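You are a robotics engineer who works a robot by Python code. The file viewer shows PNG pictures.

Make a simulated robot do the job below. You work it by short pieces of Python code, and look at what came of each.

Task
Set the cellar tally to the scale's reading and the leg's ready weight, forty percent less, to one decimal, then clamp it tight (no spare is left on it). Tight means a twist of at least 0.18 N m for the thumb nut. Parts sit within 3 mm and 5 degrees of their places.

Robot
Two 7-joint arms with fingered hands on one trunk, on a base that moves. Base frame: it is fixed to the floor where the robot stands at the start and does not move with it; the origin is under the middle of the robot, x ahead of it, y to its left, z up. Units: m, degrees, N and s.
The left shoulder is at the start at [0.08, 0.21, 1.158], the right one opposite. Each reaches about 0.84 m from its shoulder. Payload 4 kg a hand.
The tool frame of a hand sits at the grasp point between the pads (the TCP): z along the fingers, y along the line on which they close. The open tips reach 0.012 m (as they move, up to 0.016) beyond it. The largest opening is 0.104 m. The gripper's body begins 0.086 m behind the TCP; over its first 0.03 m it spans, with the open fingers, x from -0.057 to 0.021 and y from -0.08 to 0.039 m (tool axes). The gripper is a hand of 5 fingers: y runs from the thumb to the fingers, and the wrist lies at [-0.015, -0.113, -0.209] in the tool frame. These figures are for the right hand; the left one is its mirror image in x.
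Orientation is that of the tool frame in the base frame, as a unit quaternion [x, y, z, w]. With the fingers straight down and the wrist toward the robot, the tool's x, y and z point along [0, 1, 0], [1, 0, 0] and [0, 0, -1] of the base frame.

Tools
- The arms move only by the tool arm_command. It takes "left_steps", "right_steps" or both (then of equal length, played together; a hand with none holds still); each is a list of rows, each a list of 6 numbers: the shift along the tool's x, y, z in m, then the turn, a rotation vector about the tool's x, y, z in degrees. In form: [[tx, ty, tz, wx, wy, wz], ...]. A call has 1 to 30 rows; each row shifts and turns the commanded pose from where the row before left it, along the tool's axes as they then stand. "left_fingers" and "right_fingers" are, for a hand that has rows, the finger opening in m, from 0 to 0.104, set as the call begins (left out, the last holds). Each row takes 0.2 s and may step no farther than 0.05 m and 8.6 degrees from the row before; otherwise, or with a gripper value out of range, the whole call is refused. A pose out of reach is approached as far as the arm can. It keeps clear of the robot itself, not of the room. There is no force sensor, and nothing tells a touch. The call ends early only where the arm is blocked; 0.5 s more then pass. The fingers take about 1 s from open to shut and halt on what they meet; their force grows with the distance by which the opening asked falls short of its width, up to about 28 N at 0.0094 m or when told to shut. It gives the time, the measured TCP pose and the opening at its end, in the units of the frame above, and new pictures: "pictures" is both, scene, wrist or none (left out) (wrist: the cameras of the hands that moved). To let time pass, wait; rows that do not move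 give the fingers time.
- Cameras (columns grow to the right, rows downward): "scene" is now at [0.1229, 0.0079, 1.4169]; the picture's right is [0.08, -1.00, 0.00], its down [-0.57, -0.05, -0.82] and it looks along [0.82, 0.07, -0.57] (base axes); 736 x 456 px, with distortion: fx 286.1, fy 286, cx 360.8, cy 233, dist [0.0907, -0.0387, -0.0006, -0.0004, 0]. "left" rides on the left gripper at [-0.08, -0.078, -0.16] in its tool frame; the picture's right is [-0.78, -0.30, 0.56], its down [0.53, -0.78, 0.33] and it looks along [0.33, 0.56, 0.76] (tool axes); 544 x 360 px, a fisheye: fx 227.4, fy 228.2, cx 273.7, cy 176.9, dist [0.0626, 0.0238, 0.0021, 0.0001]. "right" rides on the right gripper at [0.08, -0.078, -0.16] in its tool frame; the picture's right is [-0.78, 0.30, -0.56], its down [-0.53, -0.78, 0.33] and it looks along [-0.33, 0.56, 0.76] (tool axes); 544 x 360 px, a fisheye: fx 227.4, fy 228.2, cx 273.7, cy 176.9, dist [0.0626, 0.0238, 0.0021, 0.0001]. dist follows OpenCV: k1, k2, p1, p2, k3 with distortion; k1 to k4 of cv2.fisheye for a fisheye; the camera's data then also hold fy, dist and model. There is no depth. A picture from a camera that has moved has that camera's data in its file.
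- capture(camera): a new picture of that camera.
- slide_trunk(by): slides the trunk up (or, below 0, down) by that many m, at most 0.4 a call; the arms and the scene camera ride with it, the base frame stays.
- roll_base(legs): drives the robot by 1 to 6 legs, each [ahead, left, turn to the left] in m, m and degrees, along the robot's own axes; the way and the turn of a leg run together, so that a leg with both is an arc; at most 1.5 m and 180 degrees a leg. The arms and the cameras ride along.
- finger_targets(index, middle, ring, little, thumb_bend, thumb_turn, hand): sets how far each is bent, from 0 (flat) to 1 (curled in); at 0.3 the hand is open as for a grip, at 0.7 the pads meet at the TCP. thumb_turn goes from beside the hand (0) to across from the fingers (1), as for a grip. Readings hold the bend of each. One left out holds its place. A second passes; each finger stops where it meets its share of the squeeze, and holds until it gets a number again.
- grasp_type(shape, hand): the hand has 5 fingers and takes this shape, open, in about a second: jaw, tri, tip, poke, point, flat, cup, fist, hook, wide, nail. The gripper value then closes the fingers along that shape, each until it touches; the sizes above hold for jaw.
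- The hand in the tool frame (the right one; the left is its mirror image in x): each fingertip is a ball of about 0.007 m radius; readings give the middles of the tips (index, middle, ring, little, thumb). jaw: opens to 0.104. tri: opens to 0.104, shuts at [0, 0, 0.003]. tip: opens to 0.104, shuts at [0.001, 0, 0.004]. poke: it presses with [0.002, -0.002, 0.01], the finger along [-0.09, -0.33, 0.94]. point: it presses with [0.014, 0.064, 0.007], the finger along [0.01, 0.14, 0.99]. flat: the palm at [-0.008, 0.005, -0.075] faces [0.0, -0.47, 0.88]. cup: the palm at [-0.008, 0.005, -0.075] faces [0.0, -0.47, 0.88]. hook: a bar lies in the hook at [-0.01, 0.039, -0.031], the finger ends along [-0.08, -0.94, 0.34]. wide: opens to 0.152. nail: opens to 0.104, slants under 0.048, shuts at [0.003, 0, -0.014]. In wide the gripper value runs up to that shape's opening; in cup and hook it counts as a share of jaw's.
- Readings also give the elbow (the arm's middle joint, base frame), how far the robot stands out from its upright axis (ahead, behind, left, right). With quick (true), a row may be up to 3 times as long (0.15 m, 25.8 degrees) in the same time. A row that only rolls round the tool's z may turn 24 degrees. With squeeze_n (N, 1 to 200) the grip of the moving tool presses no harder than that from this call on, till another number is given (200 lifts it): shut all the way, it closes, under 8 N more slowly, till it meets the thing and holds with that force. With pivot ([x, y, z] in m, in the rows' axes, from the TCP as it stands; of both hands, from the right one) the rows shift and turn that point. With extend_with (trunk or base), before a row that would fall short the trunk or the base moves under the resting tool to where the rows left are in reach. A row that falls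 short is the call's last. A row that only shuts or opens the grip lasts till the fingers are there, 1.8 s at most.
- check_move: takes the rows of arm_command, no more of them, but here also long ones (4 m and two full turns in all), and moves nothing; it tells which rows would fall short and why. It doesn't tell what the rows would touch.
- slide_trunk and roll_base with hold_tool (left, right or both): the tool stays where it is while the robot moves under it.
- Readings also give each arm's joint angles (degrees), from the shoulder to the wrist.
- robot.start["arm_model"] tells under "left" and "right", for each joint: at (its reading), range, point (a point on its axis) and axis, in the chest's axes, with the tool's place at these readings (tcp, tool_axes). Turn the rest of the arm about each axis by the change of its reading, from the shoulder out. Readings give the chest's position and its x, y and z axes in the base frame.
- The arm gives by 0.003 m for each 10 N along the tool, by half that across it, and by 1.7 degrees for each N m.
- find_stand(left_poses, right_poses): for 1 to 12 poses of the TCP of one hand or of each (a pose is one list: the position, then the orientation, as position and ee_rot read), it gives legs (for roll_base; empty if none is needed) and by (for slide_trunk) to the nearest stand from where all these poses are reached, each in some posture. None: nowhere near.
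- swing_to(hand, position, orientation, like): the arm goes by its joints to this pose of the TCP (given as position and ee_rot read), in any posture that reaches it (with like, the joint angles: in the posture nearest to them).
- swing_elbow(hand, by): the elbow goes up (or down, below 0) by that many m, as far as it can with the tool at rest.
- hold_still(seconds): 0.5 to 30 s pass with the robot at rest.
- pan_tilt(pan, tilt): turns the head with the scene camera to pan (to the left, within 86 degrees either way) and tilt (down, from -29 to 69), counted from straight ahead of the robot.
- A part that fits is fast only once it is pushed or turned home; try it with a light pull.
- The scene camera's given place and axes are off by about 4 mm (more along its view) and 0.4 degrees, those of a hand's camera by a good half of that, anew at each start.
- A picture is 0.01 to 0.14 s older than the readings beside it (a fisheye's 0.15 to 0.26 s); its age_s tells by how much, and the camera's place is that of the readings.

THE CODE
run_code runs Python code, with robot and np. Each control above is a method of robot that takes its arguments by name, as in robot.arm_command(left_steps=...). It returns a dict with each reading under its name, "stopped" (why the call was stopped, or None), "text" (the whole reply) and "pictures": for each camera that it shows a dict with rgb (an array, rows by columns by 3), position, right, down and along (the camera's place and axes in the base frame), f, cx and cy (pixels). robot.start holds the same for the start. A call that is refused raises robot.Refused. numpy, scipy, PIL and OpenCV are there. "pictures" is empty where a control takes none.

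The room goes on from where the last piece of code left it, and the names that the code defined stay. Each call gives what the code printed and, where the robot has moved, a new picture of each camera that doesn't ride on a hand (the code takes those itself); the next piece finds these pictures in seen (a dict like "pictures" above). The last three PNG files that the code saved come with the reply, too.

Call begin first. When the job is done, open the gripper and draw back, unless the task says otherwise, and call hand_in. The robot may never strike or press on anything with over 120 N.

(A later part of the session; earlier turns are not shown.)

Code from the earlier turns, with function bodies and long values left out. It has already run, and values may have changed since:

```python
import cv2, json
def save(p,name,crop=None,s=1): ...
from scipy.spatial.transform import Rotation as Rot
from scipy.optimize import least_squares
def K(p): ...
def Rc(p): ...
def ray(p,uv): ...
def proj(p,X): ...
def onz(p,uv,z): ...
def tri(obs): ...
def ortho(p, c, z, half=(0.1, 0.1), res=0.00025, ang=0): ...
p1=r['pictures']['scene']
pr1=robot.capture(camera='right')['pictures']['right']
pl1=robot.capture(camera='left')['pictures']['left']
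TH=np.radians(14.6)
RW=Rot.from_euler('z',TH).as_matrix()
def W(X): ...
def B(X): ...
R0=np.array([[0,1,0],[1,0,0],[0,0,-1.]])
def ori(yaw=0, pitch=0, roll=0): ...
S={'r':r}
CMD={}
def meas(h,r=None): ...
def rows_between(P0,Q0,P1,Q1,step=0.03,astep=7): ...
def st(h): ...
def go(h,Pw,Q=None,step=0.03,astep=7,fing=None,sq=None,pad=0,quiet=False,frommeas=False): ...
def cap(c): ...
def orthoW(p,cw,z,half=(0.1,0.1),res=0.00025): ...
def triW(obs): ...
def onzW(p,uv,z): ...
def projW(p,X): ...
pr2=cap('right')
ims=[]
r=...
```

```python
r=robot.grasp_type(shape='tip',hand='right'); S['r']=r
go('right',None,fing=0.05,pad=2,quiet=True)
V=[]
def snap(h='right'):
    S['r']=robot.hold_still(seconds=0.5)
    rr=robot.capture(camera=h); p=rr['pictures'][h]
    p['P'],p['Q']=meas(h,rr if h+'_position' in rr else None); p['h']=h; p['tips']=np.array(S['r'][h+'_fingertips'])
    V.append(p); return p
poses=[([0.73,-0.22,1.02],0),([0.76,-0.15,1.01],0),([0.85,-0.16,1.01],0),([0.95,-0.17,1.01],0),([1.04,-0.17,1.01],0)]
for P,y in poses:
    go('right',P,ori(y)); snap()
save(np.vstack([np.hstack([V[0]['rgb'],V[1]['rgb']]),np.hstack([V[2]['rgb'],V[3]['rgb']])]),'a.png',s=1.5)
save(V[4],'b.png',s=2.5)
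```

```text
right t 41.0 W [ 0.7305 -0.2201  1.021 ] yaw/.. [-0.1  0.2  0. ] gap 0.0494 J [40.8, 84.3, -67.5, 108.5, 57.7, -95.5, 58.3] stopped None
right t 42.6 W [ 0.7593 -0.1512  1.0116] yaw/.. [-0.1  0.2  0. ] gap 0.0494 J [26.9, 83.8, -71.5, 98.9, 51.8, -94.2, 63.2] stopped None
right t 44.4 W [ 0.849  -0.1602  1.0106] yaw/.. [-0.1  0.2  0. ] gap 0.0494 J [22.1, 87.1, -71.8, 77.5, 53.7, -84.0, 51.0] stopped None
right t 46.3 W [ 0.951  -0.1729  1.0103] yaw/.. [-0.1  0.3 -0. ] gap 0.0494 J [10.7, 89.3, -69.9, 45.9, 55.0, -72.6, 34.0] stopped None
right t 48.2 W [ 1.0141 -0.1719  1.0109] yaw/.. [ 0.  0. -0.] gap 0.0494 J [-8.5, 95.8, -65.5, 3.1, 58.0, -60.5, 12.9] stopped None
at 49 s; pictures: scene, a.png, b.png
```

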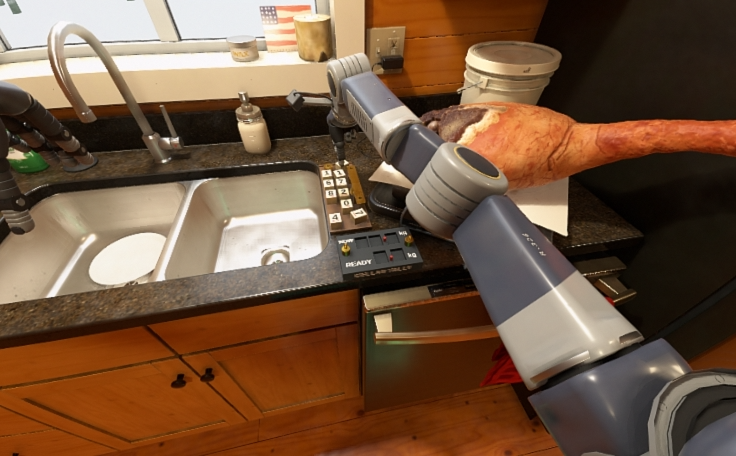

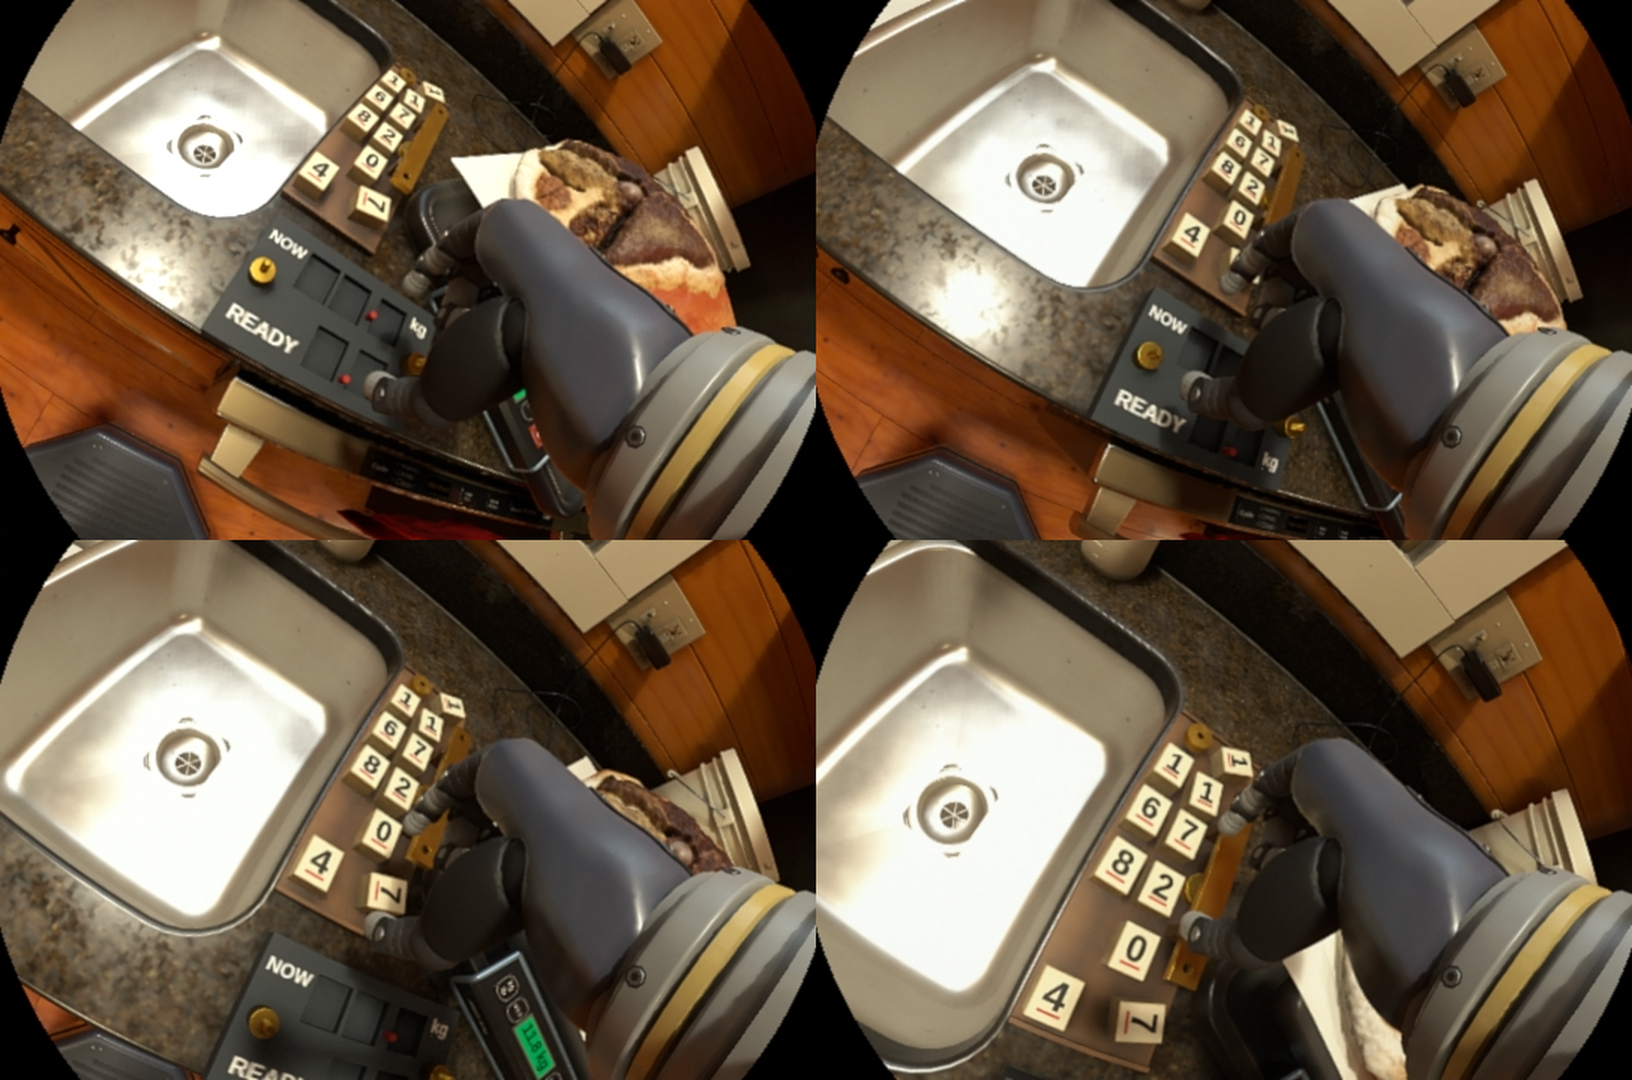

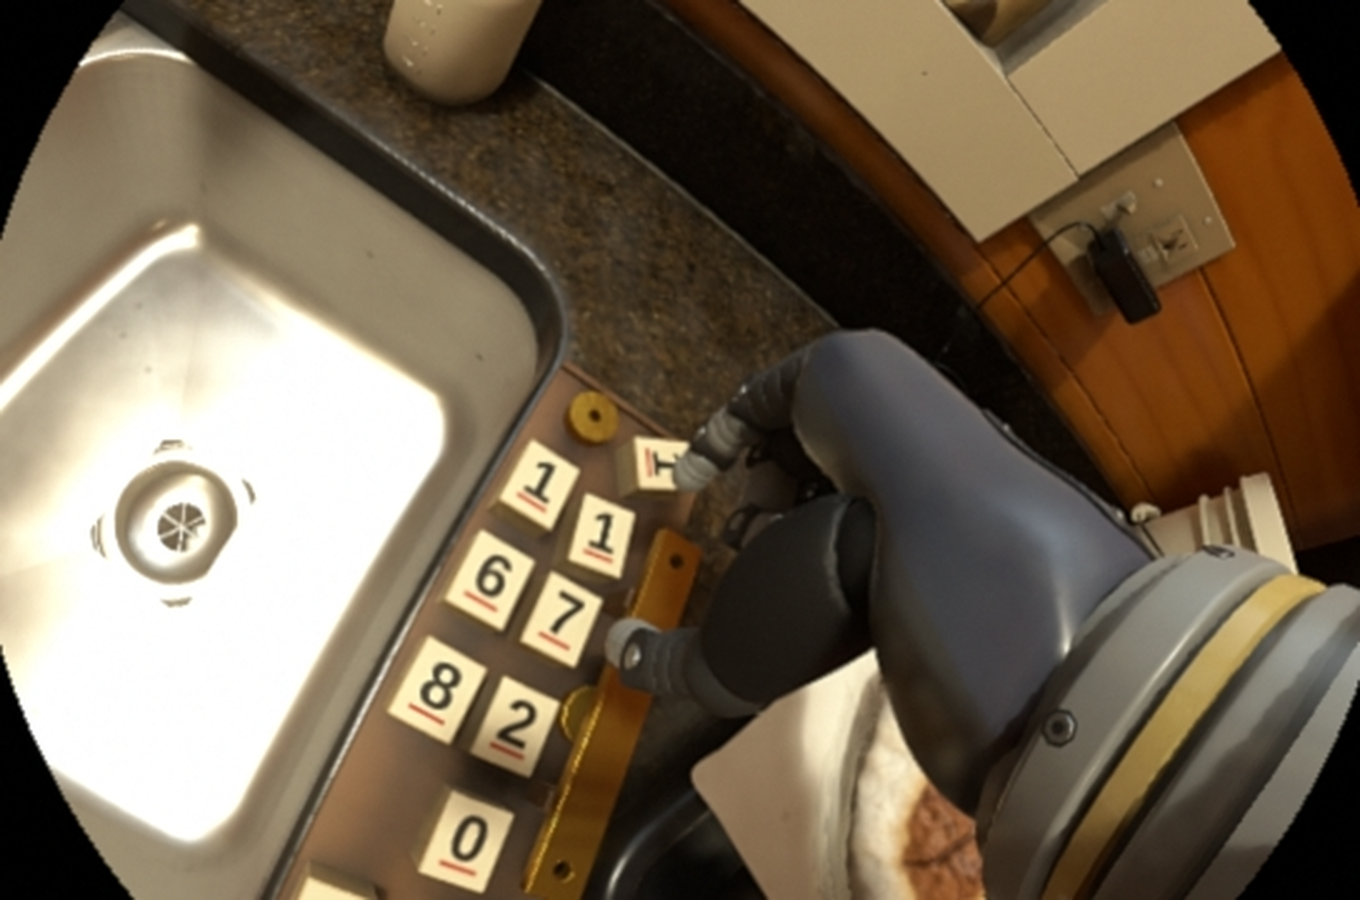

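```python
go('right',[0.88,-0.20,1.04],ori(0),frommeas=True); snap()
save(np.hstack([orthoW(V[i],(0.97,-0.17),0.941,(0.17,0.075),0.0003) for i in (3,4,5)]),'a.png')
save(V[4],'b.png',(140,130,300,360),5)
save(np.vstack([np.hstack([orthoW(V[i],(0.745,-0.21),0.935,(0.065,0.1),0.00027) for i in (0,1)]),np.hstack([orthoW(q,(0.745,-0.21),0.935,(0.065,0.1),0.00027) for q in (pr2,V[2])])]),'c.png')
```

```text
right t 50.3 W [ 0.8771 -0.1994  1.0395] yaw/.. [ 0.  -0.3 -0. ] gap 0.0494 J [24.1, 89.8, -68.6, 70.8, 56.6, -82.6, 42.3] stopped None
at 51 s; pictures: scene, a.png, b.png, c.png
```

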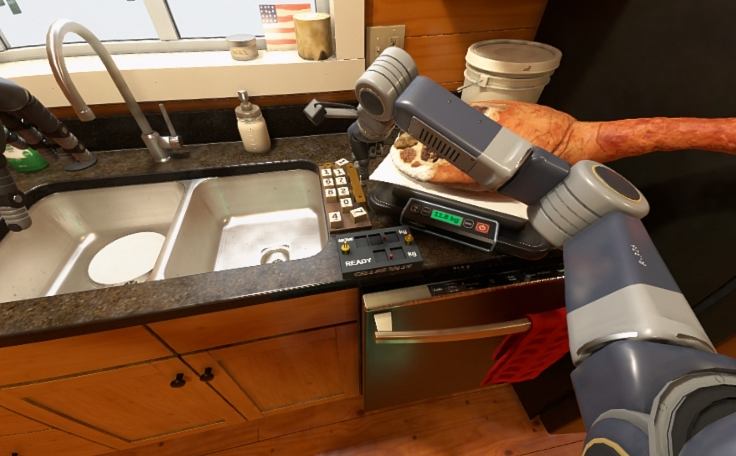

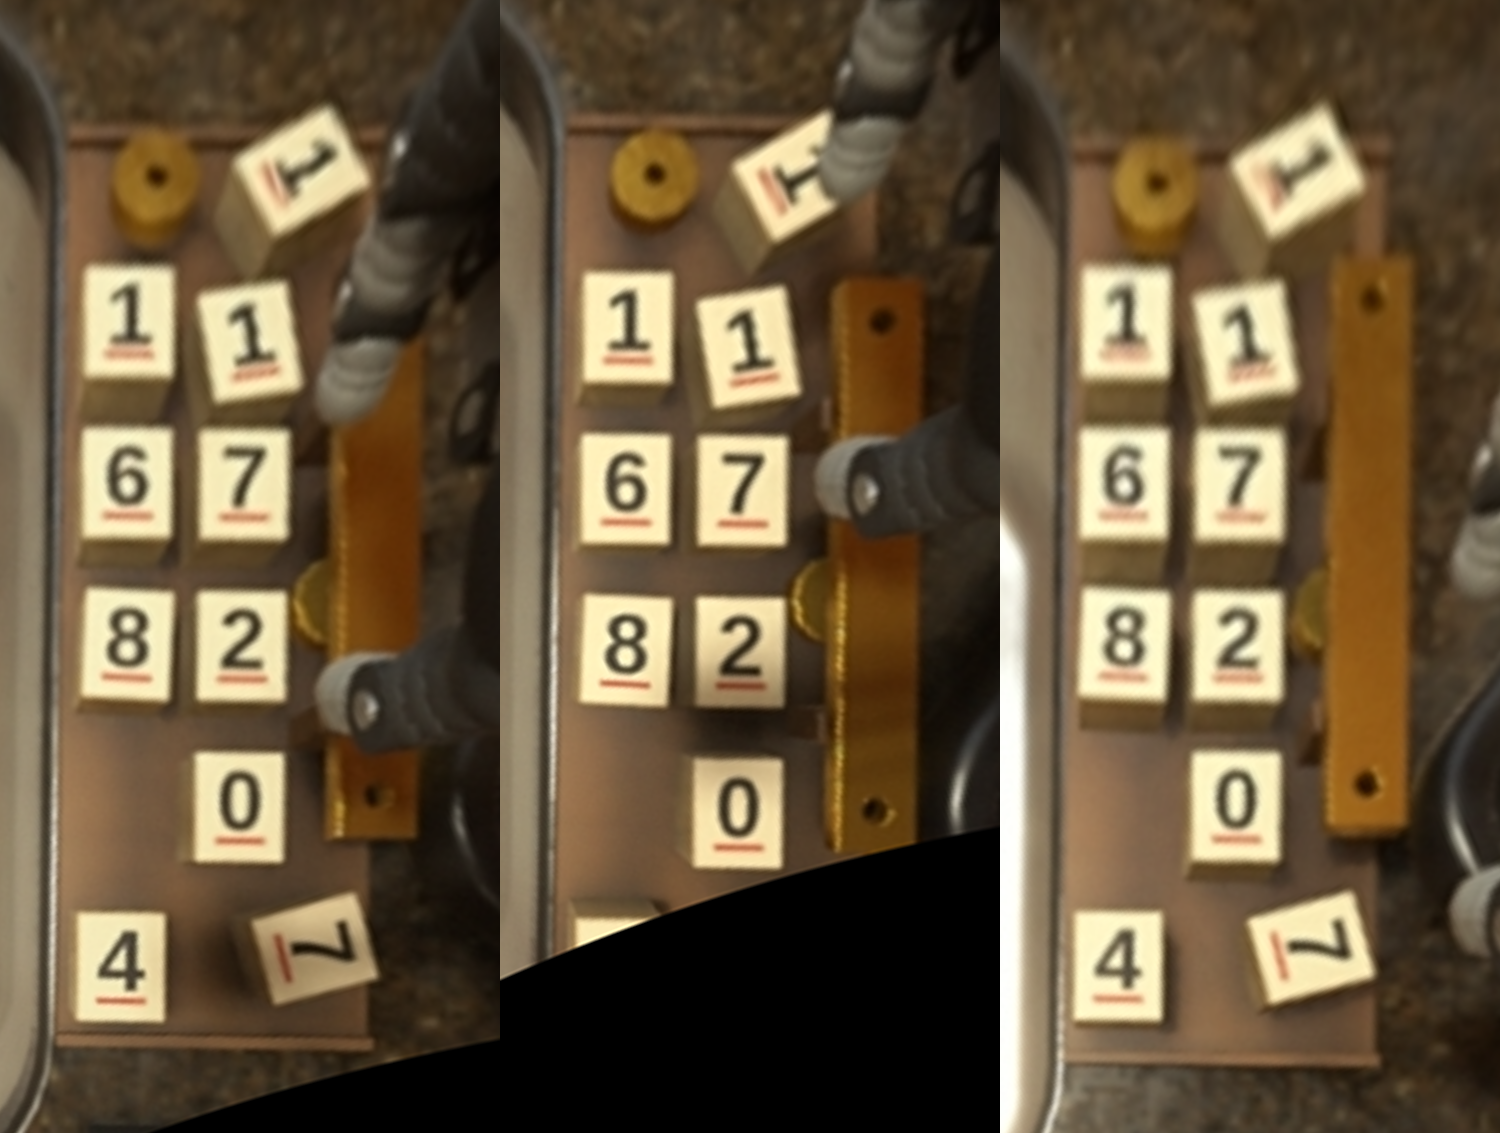

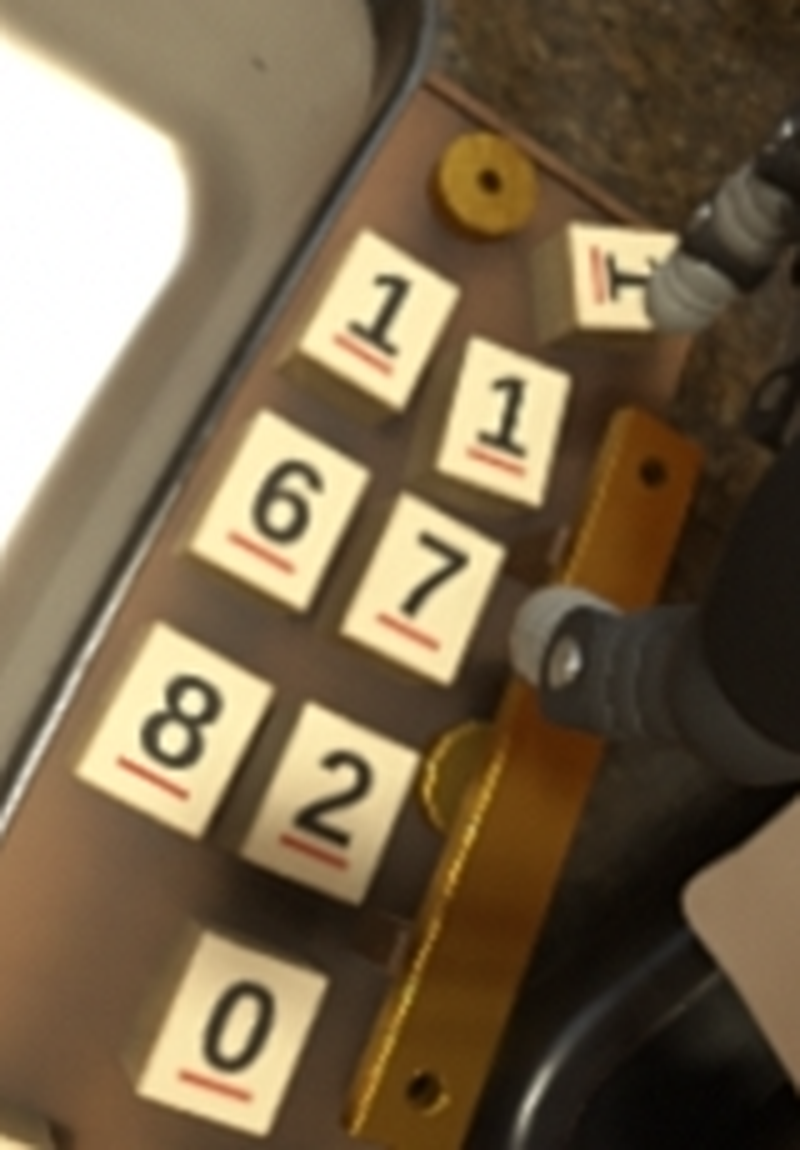

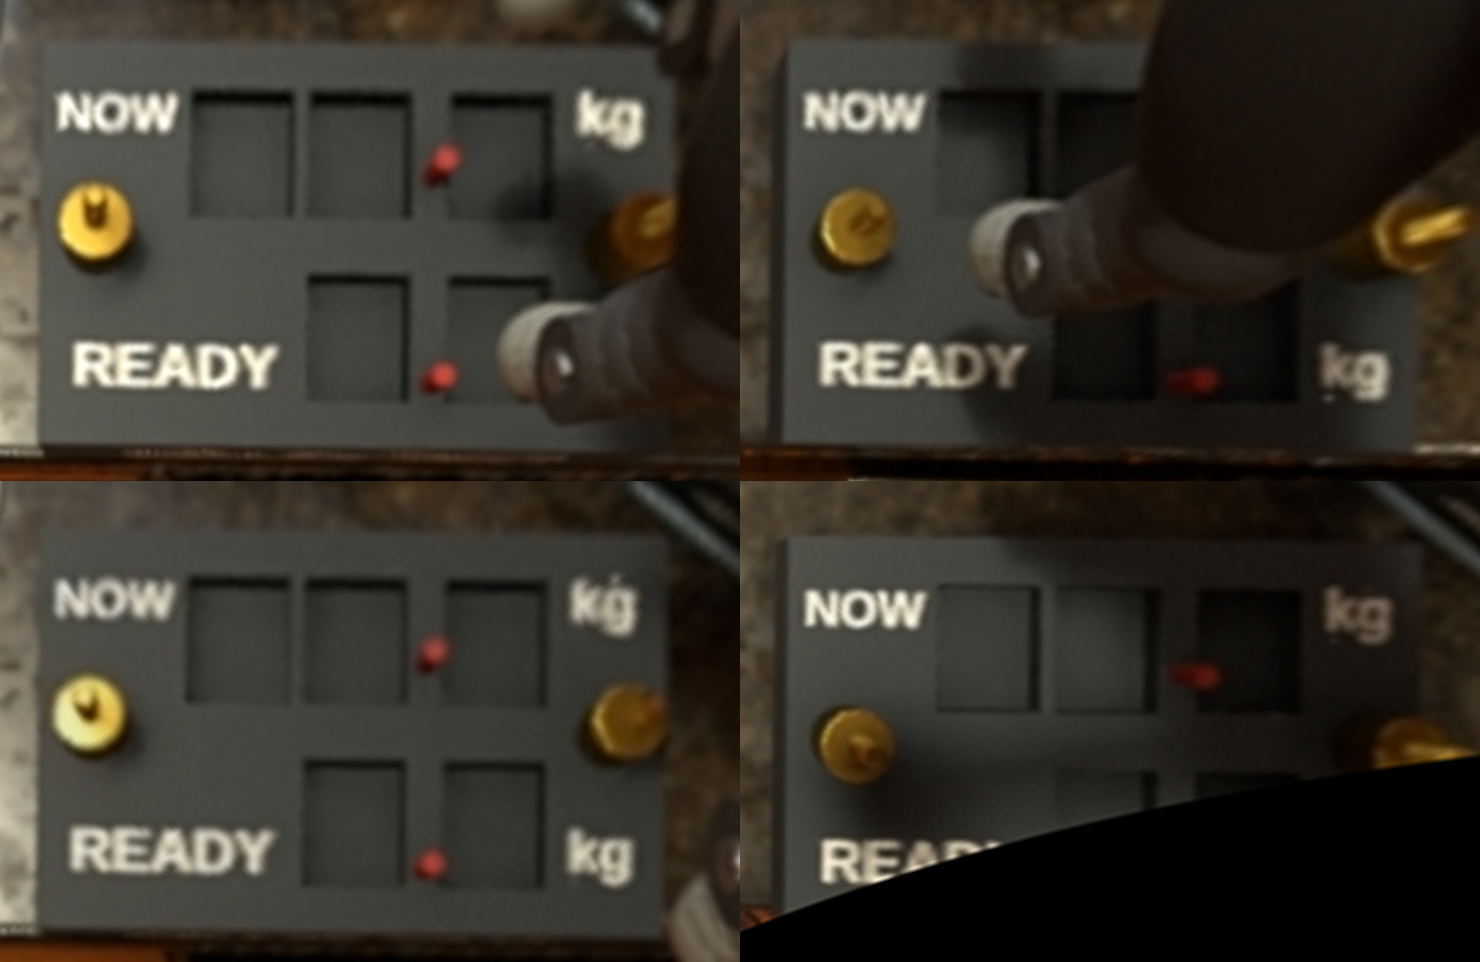

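```python
print('spout',triW([(pl1,(385/2,232/2)),(p1,(88,120))]))
print('handle',triW([(pr2,(243/2,607/2)),(p1,(376,340))]), triW([(pr1,(380/2,690/2)),(p1,(450,336))]))
go('right',[0.76,-0.22,1.06],ori(0))
go('left',[0.60,0.17,1.12],ori(0))
r=robot.roll_base(legs=[[0.09,0.03,0]]); S['r']=r; CMD.clear()
print(r['text'])
```

```text
spout (array([1.0937, 0.3569, 1.1066]), [[0.1, -0.6], [-0.6, 0.5]])
handle (array([ 0.5947, -0.1779,  0.827 ]), [[1.7, 1.3], [-1.6, 0.1]]) (array([ 0.5677, -0.3419,  0.8406]), [[-5.9, -3.0], [6.9, -1.7]])
right t 52.4 W [ 0.7575 -0.2185  1.0576] yaw/.. [-0.1 -0.1  0.1] gap 0.0494 J [37.4, 86.9, -64.5, 101.1, 58.8, -95.7, 54.1] stopped None
left t 54.2 W [0.5992 0.1686 1.1191] yaw/.. [0.  0.2 0.1] gap 0.1036 J [75.4, 98.0, -44.6, 123.7, 93.6, -99.3, 50.3] stopped None
time: 56.0
left_position: [0.6148, 0.3654, 1.1214]
left_ee_rot: [0.611, 0.792, 0.0, 0.001]
left_finger_gap: 0.1036
left_shape: jaw
left_bend: [0.3, 0.3, 0.3, 0.3, 0.3, 0.97]
left_fingertips: [[-0.0057, 0.0582, 0.0035], [0.011, 0.0593, 0.0035], [0.0291, 0.0596, -0.0005], [0.043, 0.0571, -0.0193], [0.0001, -0.0593, 0.0017]]
left_joint angles: [75.7, 97.8, -44.2, 123.9, 93.7, -99.4, 50.2]
left_elbow: [0.3319, 0.554, 1.1849]
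right_position: [0.8673, 0.0297, 1.0584]
right_ee_rot: [0.611, 0.792, 0.001, 0.0]
right_finger_gap: 0.0494
right_shape: tip
right_bend: [0.5, 0.93, 0.95, 0.96, 0.51, 1.0]
right_fingertips: [[0.0, 0.0316, 0.0042], [-0.0087, -0.0027, -0.0473], [-0.0254, -0.0066, -0.0547], [-0.0367, -0.0083, -0.0619], [-0.0008, -0.0329, 0.0019]]
right_joint angles: [37.2, 87.4, -64.0, 100.7, 59.3, -96.0, 53.9]
right_elbow: [0.7211, -0.2814, 1.1369]
trunk travel left (down, up): [-0.535, 0.305]
robot x, y, heading: [0.3192, 0.0375, 14.5]
stands out: [0.58, 0.27, 0.572, 0.479]
chest position: [0.3248, 0.0339, 1.1612]
chest axes: [[0.9676, 0.2524, -0.0022], [-0.2524, 0.9676, -0.0004], [0.002, 0.0009, 1.0]]
head pan, tilt: [-12.0, 45.0]
at 56 s; pictures: scene
```

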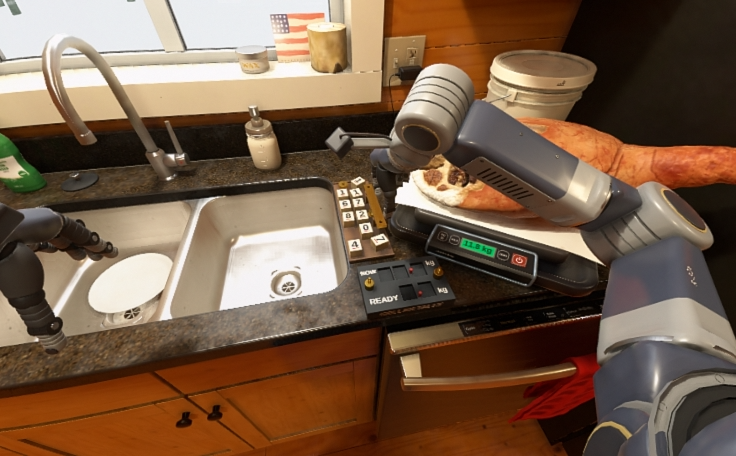

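```python
r=robot.slide_trunk(by=0.05); S['r']=r; CMD.clear()
Vold=V; V=[]
poses=[([0.80,-0.26,1.06],(0,0,0)),([0.74,-0.24,1.02],(0,0,0)),([0.76,-0.21,1.02],(35,0,0)),([0.78,-0.27,1.04],(-35,0,0)),([0.88,-0.19,1.02],(-30,0,0)),([0.90,-0.17,1.02],(30,0,0)),([0.97,-0.18,1.01],(0,0,0)),([1.06,-0.19,1.02],(0,0,0)),([1.03,-0.18,1.02],(0,-20,0)),([0.87,-0.21,1.03],(0,-20,0))]
for P,o in poses:
    go('right',P,ori(*o),pad=1); snap()
save(np.vstack([np.hstack([V[i+j]['rgb'] for j in range(3)]) for i in (0,3,6)]),'a.png')
save(V[9],'b.png',s=2)
```

```text
right t 58.7 W [ 0.7993 -0.2606  1.0605] yaw/.. [ 0.1 -0.3  0. ] gap 0.0494 J [55.6, 77.0, -66.8, 114.9, 57.1, -92.7, 48.0] stopped None
right t 60.2 W [ 0.7381 -0.2412  1.0216] yaw/.. [ 0.1 -0.3  0. ] gap 0.0494 J [59.8, 71.2, -74.2, 129.0, 50.8, -95.1, 56.7] stopped None
right t 62.1 W [ 0.7587 -0.2104  1.0205] yaw/.. [35.1 -0.2 -0.4] gap 0.0494 J [60.9, 71.1, -72.5, 118.1, 69.7, -78.3, 15.9] stopped None
right t 65.3 W [ 0.7777 -0.2697  1.0408] yaw/.. [-35.1  -0.3  -0.1] gap 0.0494 J [48.6, 86.8, -78.7, 116.9, 54.1, -107.0, 93.5] stopped None
right t 67.4 W [ 0.8784 -0.1896  1.0199] yaw/.. [-30.   0.  -0.] gap 0.0494 J [29.0, 92.0, -87.9, 92.0, 55.0, -93.5, 91.2] stopped None
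right t 70.0 W [ 0.8988 -0.1699  1.0209] yaw/.. [30.1 -0.2  0.1] gap 0.0494 J [40.8, 86.6, -82.9, 87.6, 75.0, -61.1, 18.5] stopped None
right t 72.2 W [ 0.968  -0.1808  1.0111] yaw/.. [-0.1 -0.  -0.3] gap 0.0494 J [28.7, 90.3, -87.4, 73.6, 61.7, -67.0, 50.0] stopped None
right t 74.1 W [ 1.0581 -0.1909  1.0223] yaw/.. [ 0.1 -0.  -0.3] gap 0.0494 J [15.3, 90.0, -83.3, 42.3, 66.8, -61.6, 30.7] stopped None
right t 75.7 W [ 1.0295 -0.1802  1.021 ] yaw/.. [ -0.1 -20.1  -0. ] gap 0.0494 J [29.2, 87.5, -92.7, 74.6, 38.4, -51.9, 65.1] stopped None
right t 78.0 W [ 0.8691 -0.2105  1.0316] yaw/.. [ -0.1 -20.   -0.1] gap 0.0494 J [50.4, 87.2, -93.6, 114.4, 30.9, -67.4, 77.1] stopped None
at 78 s; pictures: scene, a.png, b.png
```

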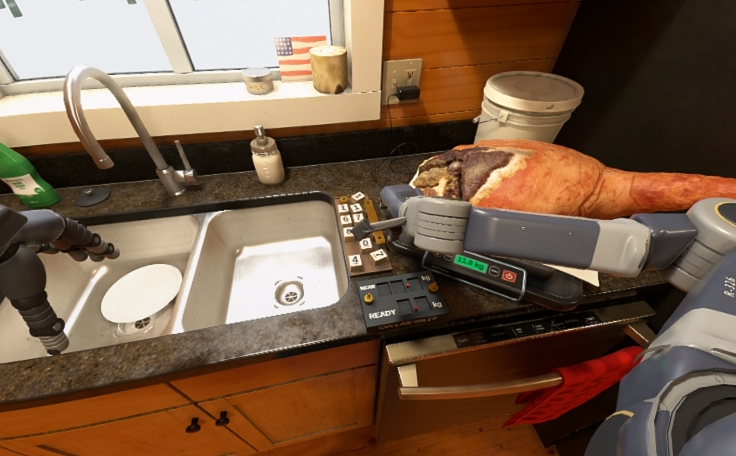

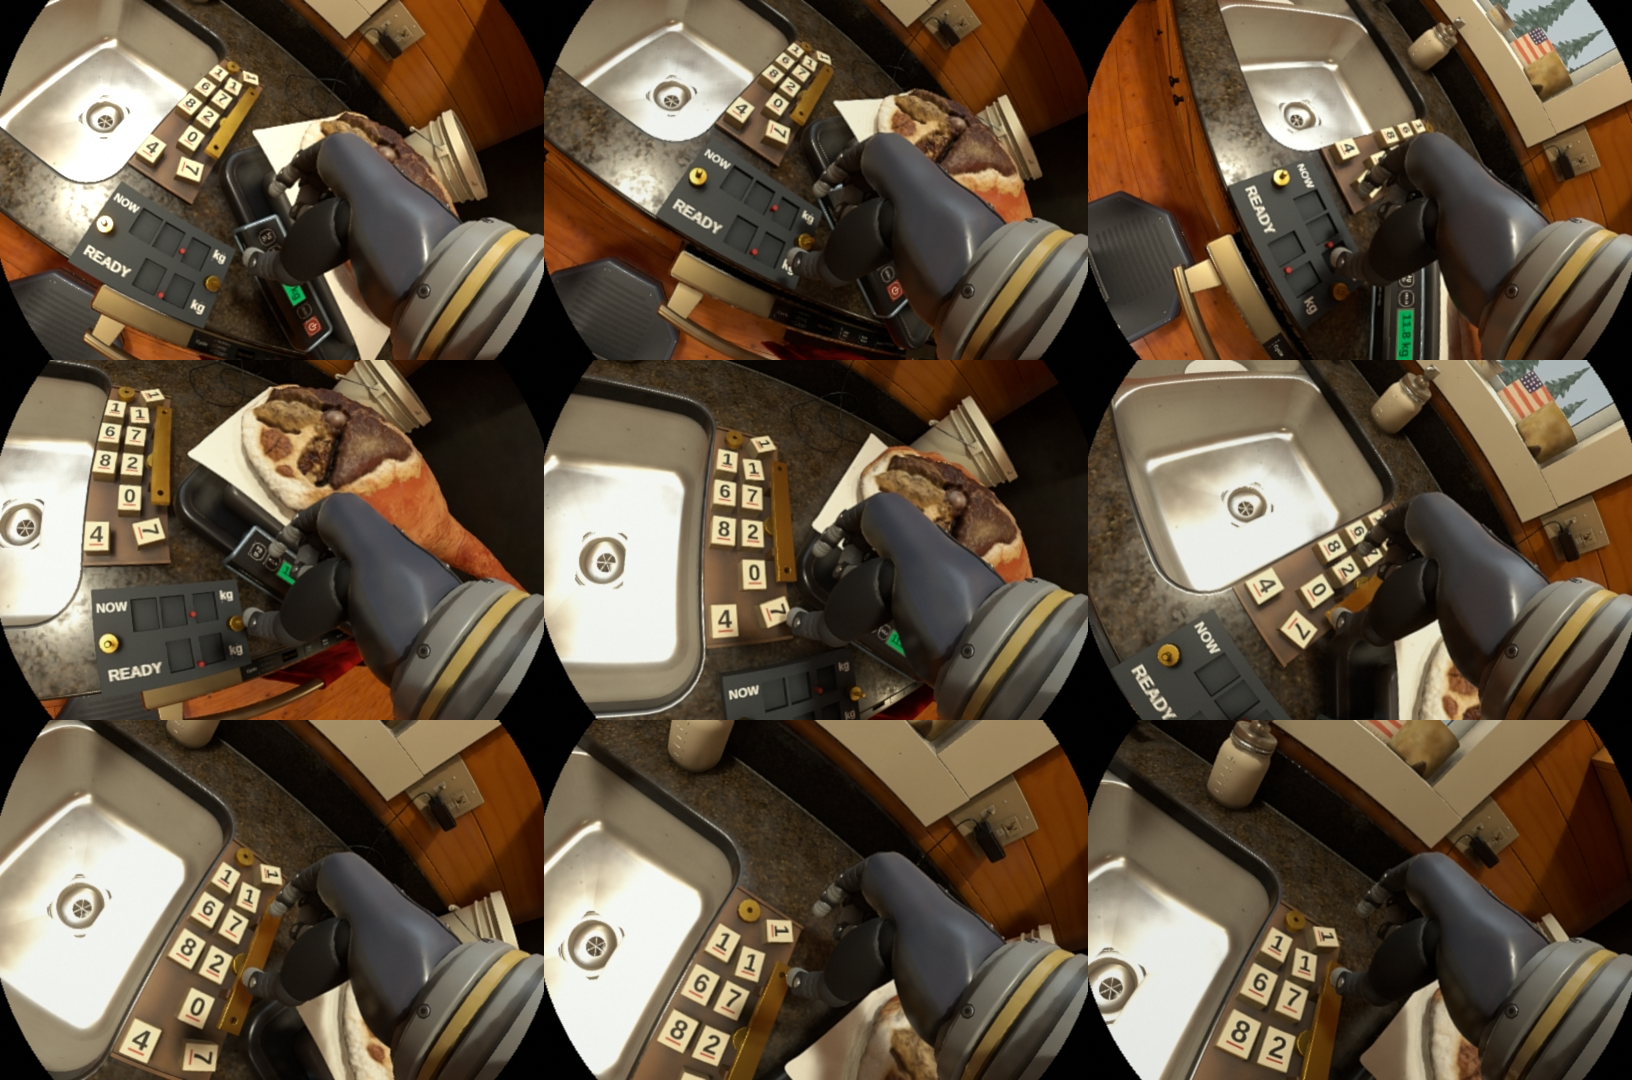

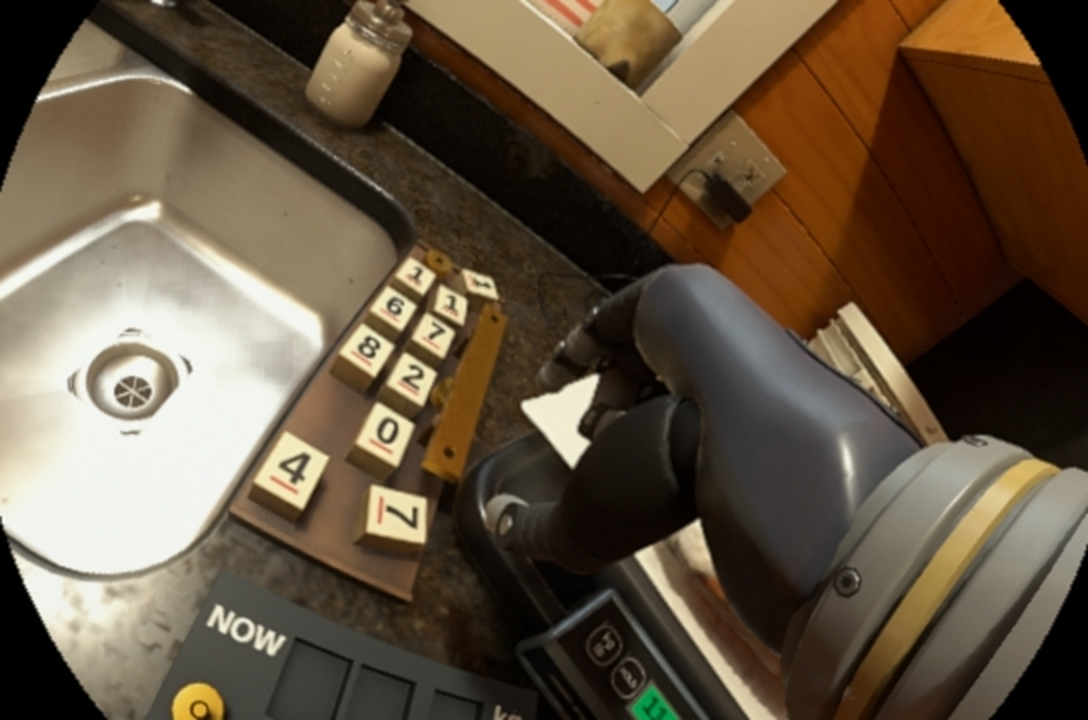

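```python
def gray(a): return cv2.cvtColor(a,cv2.COLOR_RGB2GRAY).astype(np.float32)
def px2w(c,u,v,half,res): return np.array([c[0]+half[0]-v*res,c[1]+half[1]-u*res])
# initial guesses from earlier ortho
tiles0={'1A':(128,322),'1B':(250,342),'1C':(302,170),'6':(127,482),'7':(244,485),'8':(127,645),'2':(241,645),'0':(238,806),'4':(121,966),'7R':(315,948)}
F={k:np.r_[px2w((0.97,-0.17),u,v,(0.17,0.075),0.0003),0.941] for k,(u,v) in tiles0.items()}
for k,(u,v) in {'NOW':(116,113),'READY':(174,365),'kg1':(610,118),'kg2':(600,372)}.items():
    F[k]=np.r_[px2w((0.745,-0.21),u,v,(0.065,0.1),0.00027),0.935]
refv={k:6 for k in tiles0}; refv.update({'1C':7,'4':5,'7R':5,'0':4,'NOW':0,'READY':0,'kg1':0,'kg2':0})
HE=np.zeros(6)
def corr(p,he=None,dv=None):
    he=HE if he is None else he
    q=dict(p); R=Rc(p); pos=p['position']+R@he[:3]; R=R@Rot.from_rotvec(he[3:]).as_matrix()
    if dv is not None:
        D=Rot.from_rotvec(dv[3:]).as_matrix(); pos=p['P']+D@(pos-p['P'])+dv[:3]; R=D@R
    q['position']=pos;q['right'],q['down'],q['along']=R.T; return q
def match(pref,p,X,half=(0.016,0.014),srch=0.008,res=0.0002):
    T=gray(orthoW(pref,X,X[2],half,res)); I=gray(orthoW(p,X,X[2],(half[0]+srch,half[1]+srch),res))
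    m=cv2.matchTemplate(I,T,cv2.TM_CCOEFF_NORMED); _,mx,_,(u,v)=cv2.minMaxLoc(m)
    du=dv=0
    if 0<u<m.shape[1]-1 and 0<v<m.shape[0]-1:
        du=0.5*(m[v,u-1]-m[v,u+1])/(m[v,u-1]-2*m[v,u]+m[v,u+1]); dv=0.5*(m[v-1,u]-m[v+1,u])/(m[v-1,u]-2*m[v,u]+m[v+1,u])
    d=np.array([-(v+dv-(m.shape[0]-1)/2)*res,-(u+du-(m.shape[1]-1)/2)*res,0])
    return X+d,mx
keys=list(F); NV=len(V); DV=np.zeros((NV,6))
for it in range(3):
    C=[corr(V[i],HE,DV[i]) for i in range(NV)]
    obs=[]
    for k in keys:
        for i in range(NV):
            uv=projW(C[i],F[k])[0]
            if not(12<uv[0]<532 and 12<uv[1]<348): continue
            X,mx=match(C[refv[k]],C[i],F[k],half=(0.016,0.014) if k in tiles0 else (0.009,0.018 if k[0]!='k' else 0.011))
            if mx>0.8: obs.append((keys.index(k),i,projW(C[i],X)[0]))
    def res(x):
        he=x[:6];dv=x[6:6+6*NV].reshape(NV,6);P=x[6+6*NV:].reshape(-1,3)
        Cs=[corr(V[i],he,dv[i]) for i in range(NV)]
        U=[projW(c,P) for c in Cs]
        e=[(U[i][k]-uv)/0.2 for k,i,uv in obs]
        return np.r_[np.ravel(e),he[:3]/0.003,he[3:]/0.005,(dv[:,:3]/0.0004).ravel(),(dv[:,3:]/0.0015).ravel()]
    s=least_squares(res,np.r_[HE,DV.ravel(),np.ravel([F[k] for k in keys])],loss='soft_l1',x_scale=0.001)
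    HE=s.x[:6];DV=s.x[6:6+6*NV].reshape(NV,6)
    for k,X in zip(keys,s.x[6+6*NV:].reshape(-1,3)): F[k]=X
    print(len(obs),'rms px',np.sqrt(np.mean((s.fun[:2*len(obs)]*0.2)**2)),HE[:3]*1000,np.degrees(HE[3:]))
print(np.c_[DV[:,:3]*1000,np.degrees(DV[:,3:])].round(2))
for k in keys: print(k,F[k])
print(np.sqrt(np.diag(np.linalg.inv(s.jac.T@s.jac)))[:6])
```

```text
101 rms px 0.04658361041606495 [0.9373 0.7449 6.4573] [-0.0066 -0.0007  0.2319]
102 rms px 0.04386066322454539 [0.8867 0.6303 6.4403] [-0.029   0.0019  0.2196]
102 rms px 0.04382654377448447 [0.8832 0.622  6.4371] [-0.0302  0.0029  0.219 ]
[[ 0.18 -0.18  0.42  0.   -0.05  0.02]
 [ 0.16  0.69 -0.06  0.02  0.02 -0.09]
 [ 0.16 -0.68  0.08 -0.02 -0.03  0.02]
 [-0.09 -0.07 -0.01  0.02 -0.02  0.  ]
 [-0.33  0.07 -0.26 -0.01  0.04  0.01]
 [-1.12  0.27 -0.24  0.01  0.04  0.01]
 [ 0.01 -0.8  -0.89 -0.03  0.02  0.02]
 [ 0.56 -0.39  0.83 -0.01 -0.01  0.01]
 [-0.15  0.42 -0.1   0.02 -0.   -0.06]
 [ 0.05  0.41  0.29  0.02 -0.01  0.02]]
1A [ 1.0406 -0.1363  0.9441]
1B [ 1.0348 -0.1711  0.9442]
1C [ 1.0898 -0.1872  0.9445]
6 [ 0.9947 -0.1359  0.9441]
7 [ 0.9937 -0.1694  0.9441]
8 [ 0.9478 -0.1357  0.944 ]
2 [ 0.9477 -0.1685  0.9441]
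0 [ 0.8978 -0.1675  0.9439]
4 [ 0.8517 -0.132   0.944 ]
7R [ 0.8568 -0.1878  0.9441]
NOW [ 0.7819 -0.1453  0.9384]
READY [ 0.7154 -0.1603  0.9382]
kg1 [ 0.7804 -0.2753  0.9383]
kg2 [ 0.7136 -0.2731  0.9372]
[0.0009 0.0007 0.0009 0.0022 0.0019 0.0019]
at 78 s; pictures: none, as the robot has not moved
```

```python
C=[corr(V[i],HE,DV[i]) for i in range(NV)]
def gridded(p,c,z,half,res,g=0.01):
    im=orthoW(p,c,z,half,res).copy(); H,Wd=im.shape[:2]
    for n in np.arange(np.ceil((c[0]-half[0])/g)*g,c[0]+half[0],g):
        v=int(round((c[0]+half[0]-n)/res)); cv2.putText(im,'%d'%round(n*1000),(0,v+4),0,0.4,(0,255,255),1)
        for t in np.arange(np.ceil((c[1]-half[1])/g)*g,c[1]+half[1],g):
            u=int(round((c[1]+half[1]-t)/res)); cv2.circle(im,(u,v),1,(0,255,255),-1)
    for t in np.arange(np.ceil((c[1]-half[1])/g)*g,c[1]+half[1],g):
        u=int(round((c[1]+half[1]-t)/res)); cv2.putText(im,'%d'%round(-t*1000),(u-12,12),0,0.4,(0,255,255),1)
    return im
save(gridded(C[0],(0.745,-0.21),0.9383,(0.06,0.1),0.00014),'a.png')
save(gridded(C[3],(0.745,-0.21),0.9383,(0.06,0.1),0.00014),'b.png')
save(np.hstack([gridded(C[4],(0.92,-0.17),0.9441,(0.1,0.06),0.00017),gridded(C[7],(1.03,-0.17),0.9441,(0.1,0.06),0.00017)]),'c.png')
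```

```text
at 78 s; pictures: a.png, b.png, c.png
```

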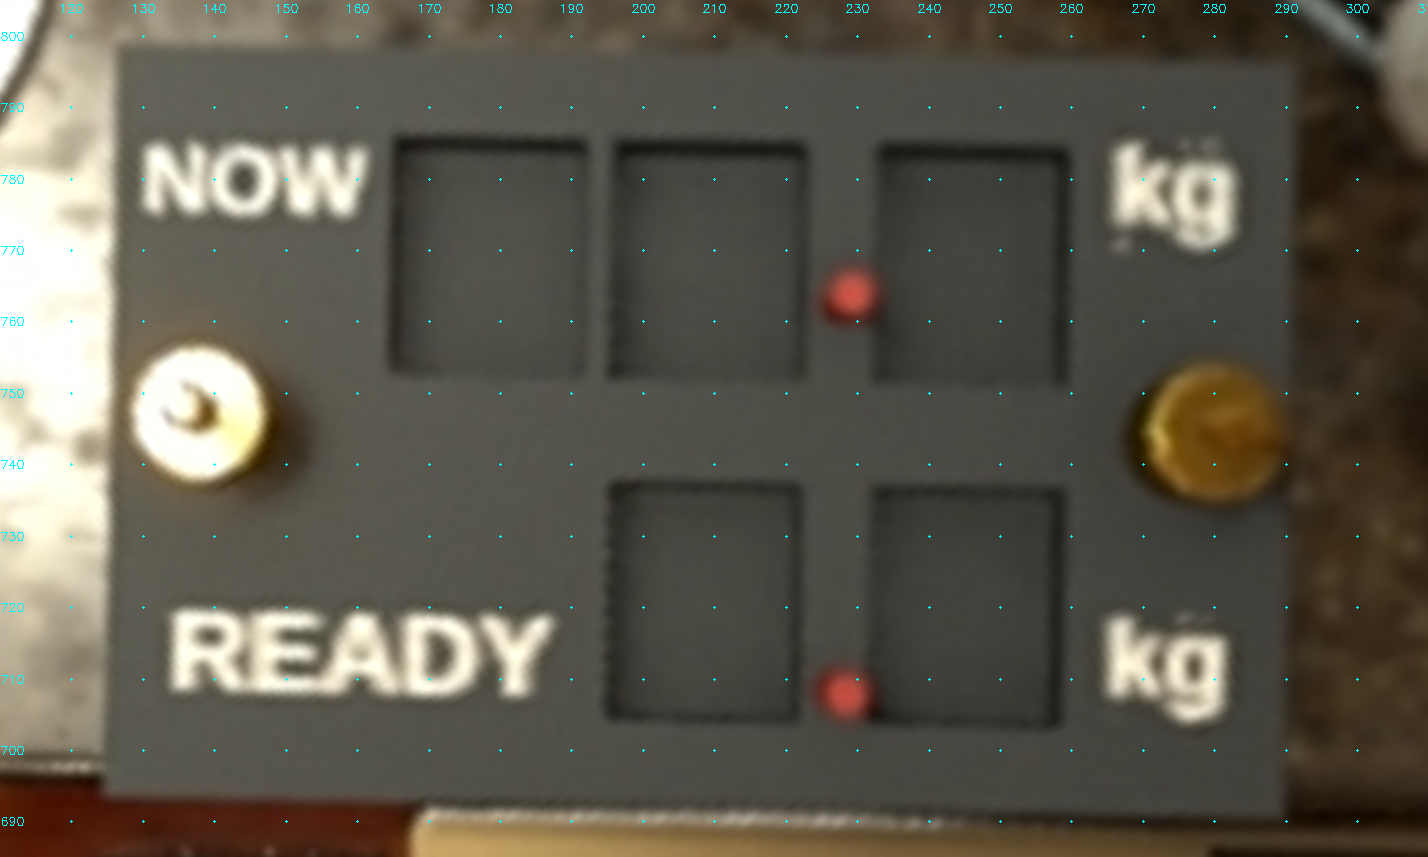

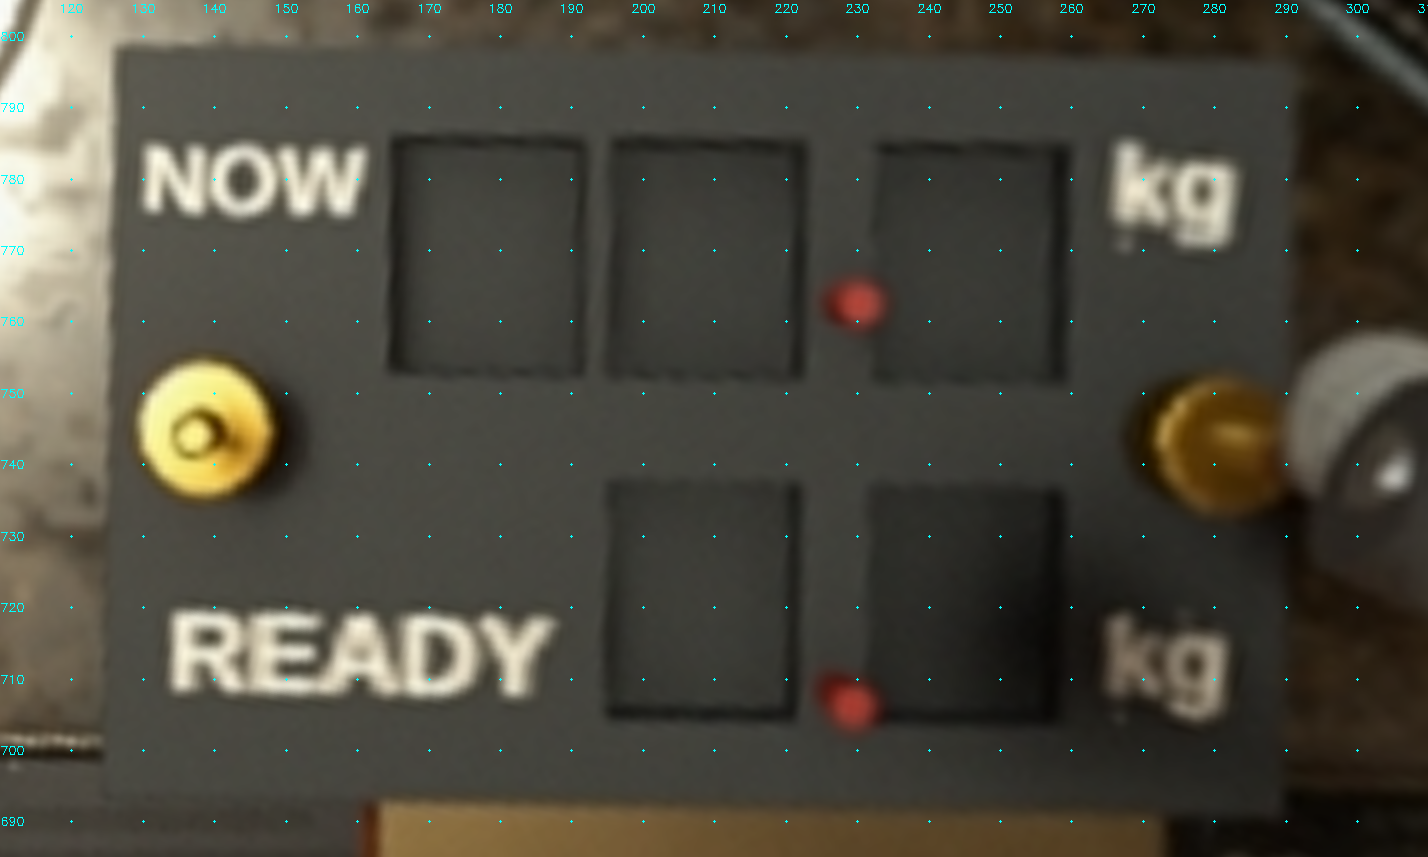

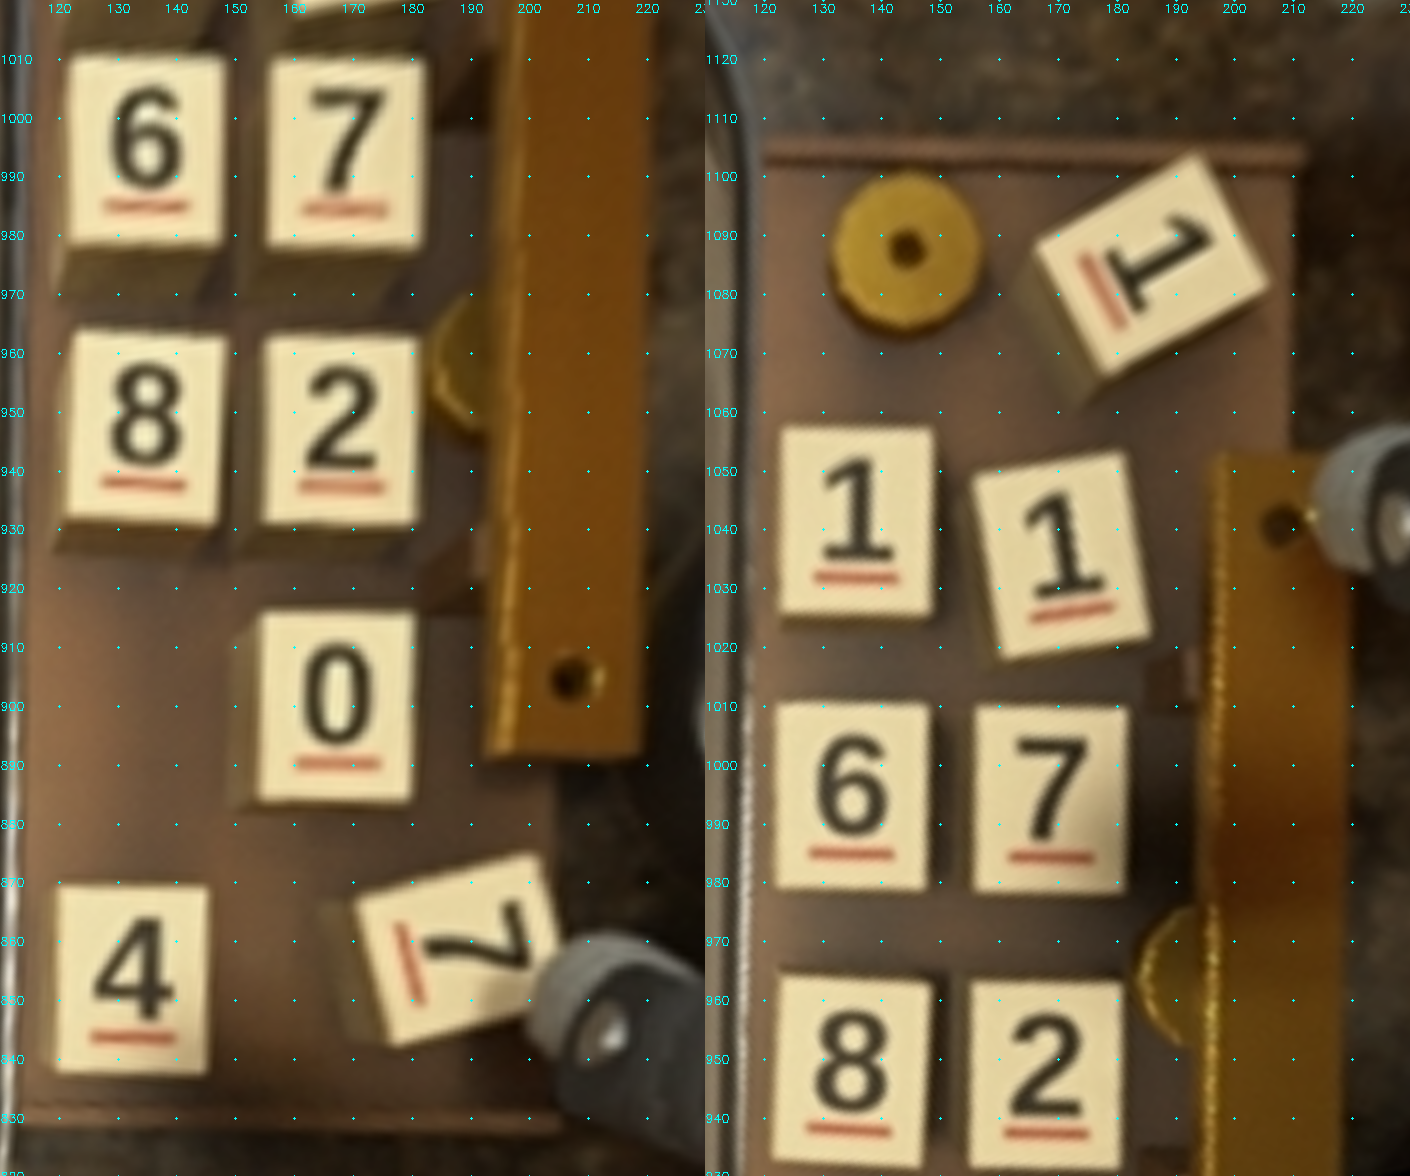

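```python
go('right',[0.80,-0.22,1.02],ori(0,-35,0),pad=1); snap()
go('right',[0.80,-0.28,1.03],ori(0,-35,0),pad=1); snap()
go('right',[0.86,-0.20,1.03],ori(0,-30,0),pad=1)
go('right',[1.03,-0.19,1.00],ori(0,-30,0),pad=1); snap()
C+= [corr(q) for q in V[len(C):]]
save(V[10],'a.png',(40,120,340,360),4.5)
save(V[11],'b.png',(20,120,320,360),4.5)
save(V[12],'c.png',(100,120,340,360),4.5)
```

```text
right t 79.7 W [ 0.7998 -0.2207  1.0197] yaw/.. [ -0.1 -35.   -0.4] gap 0.0494 J [62.3, 76.1, -111.1, 132.6, -7.5, -73.4, 90.2] stopped None
right t 81.3 W [ 0.7991 -0.2804  1.0308] yaw/.. [ -0.1 -35.   -0.4] gap 0.0494 J [78.4, 82.5, -111.3, 133.0, -5.3, -56.5, 90.1] stopped None
right t 83.1 W [ 0.8587 -0.1992  1.0298] yaw/.. [ -0.1 -30.1  -0.2] gap 0.0494 J [51.1, 82.7, -100.7, 120.4, 10.5, -70.1, 87.5] stopped None
right t 85.0 W [ 1.0288 -0.1901  1.0002] yaw/.. [ -0.1 -30.3  -0. ] gap 0.0494 J [33.1, 80.9, -97.7, 79.6, 14.9, -47.6, 81.4] stopped None
at 85 s; pictures: scene, a.png, b.png, c.png
```

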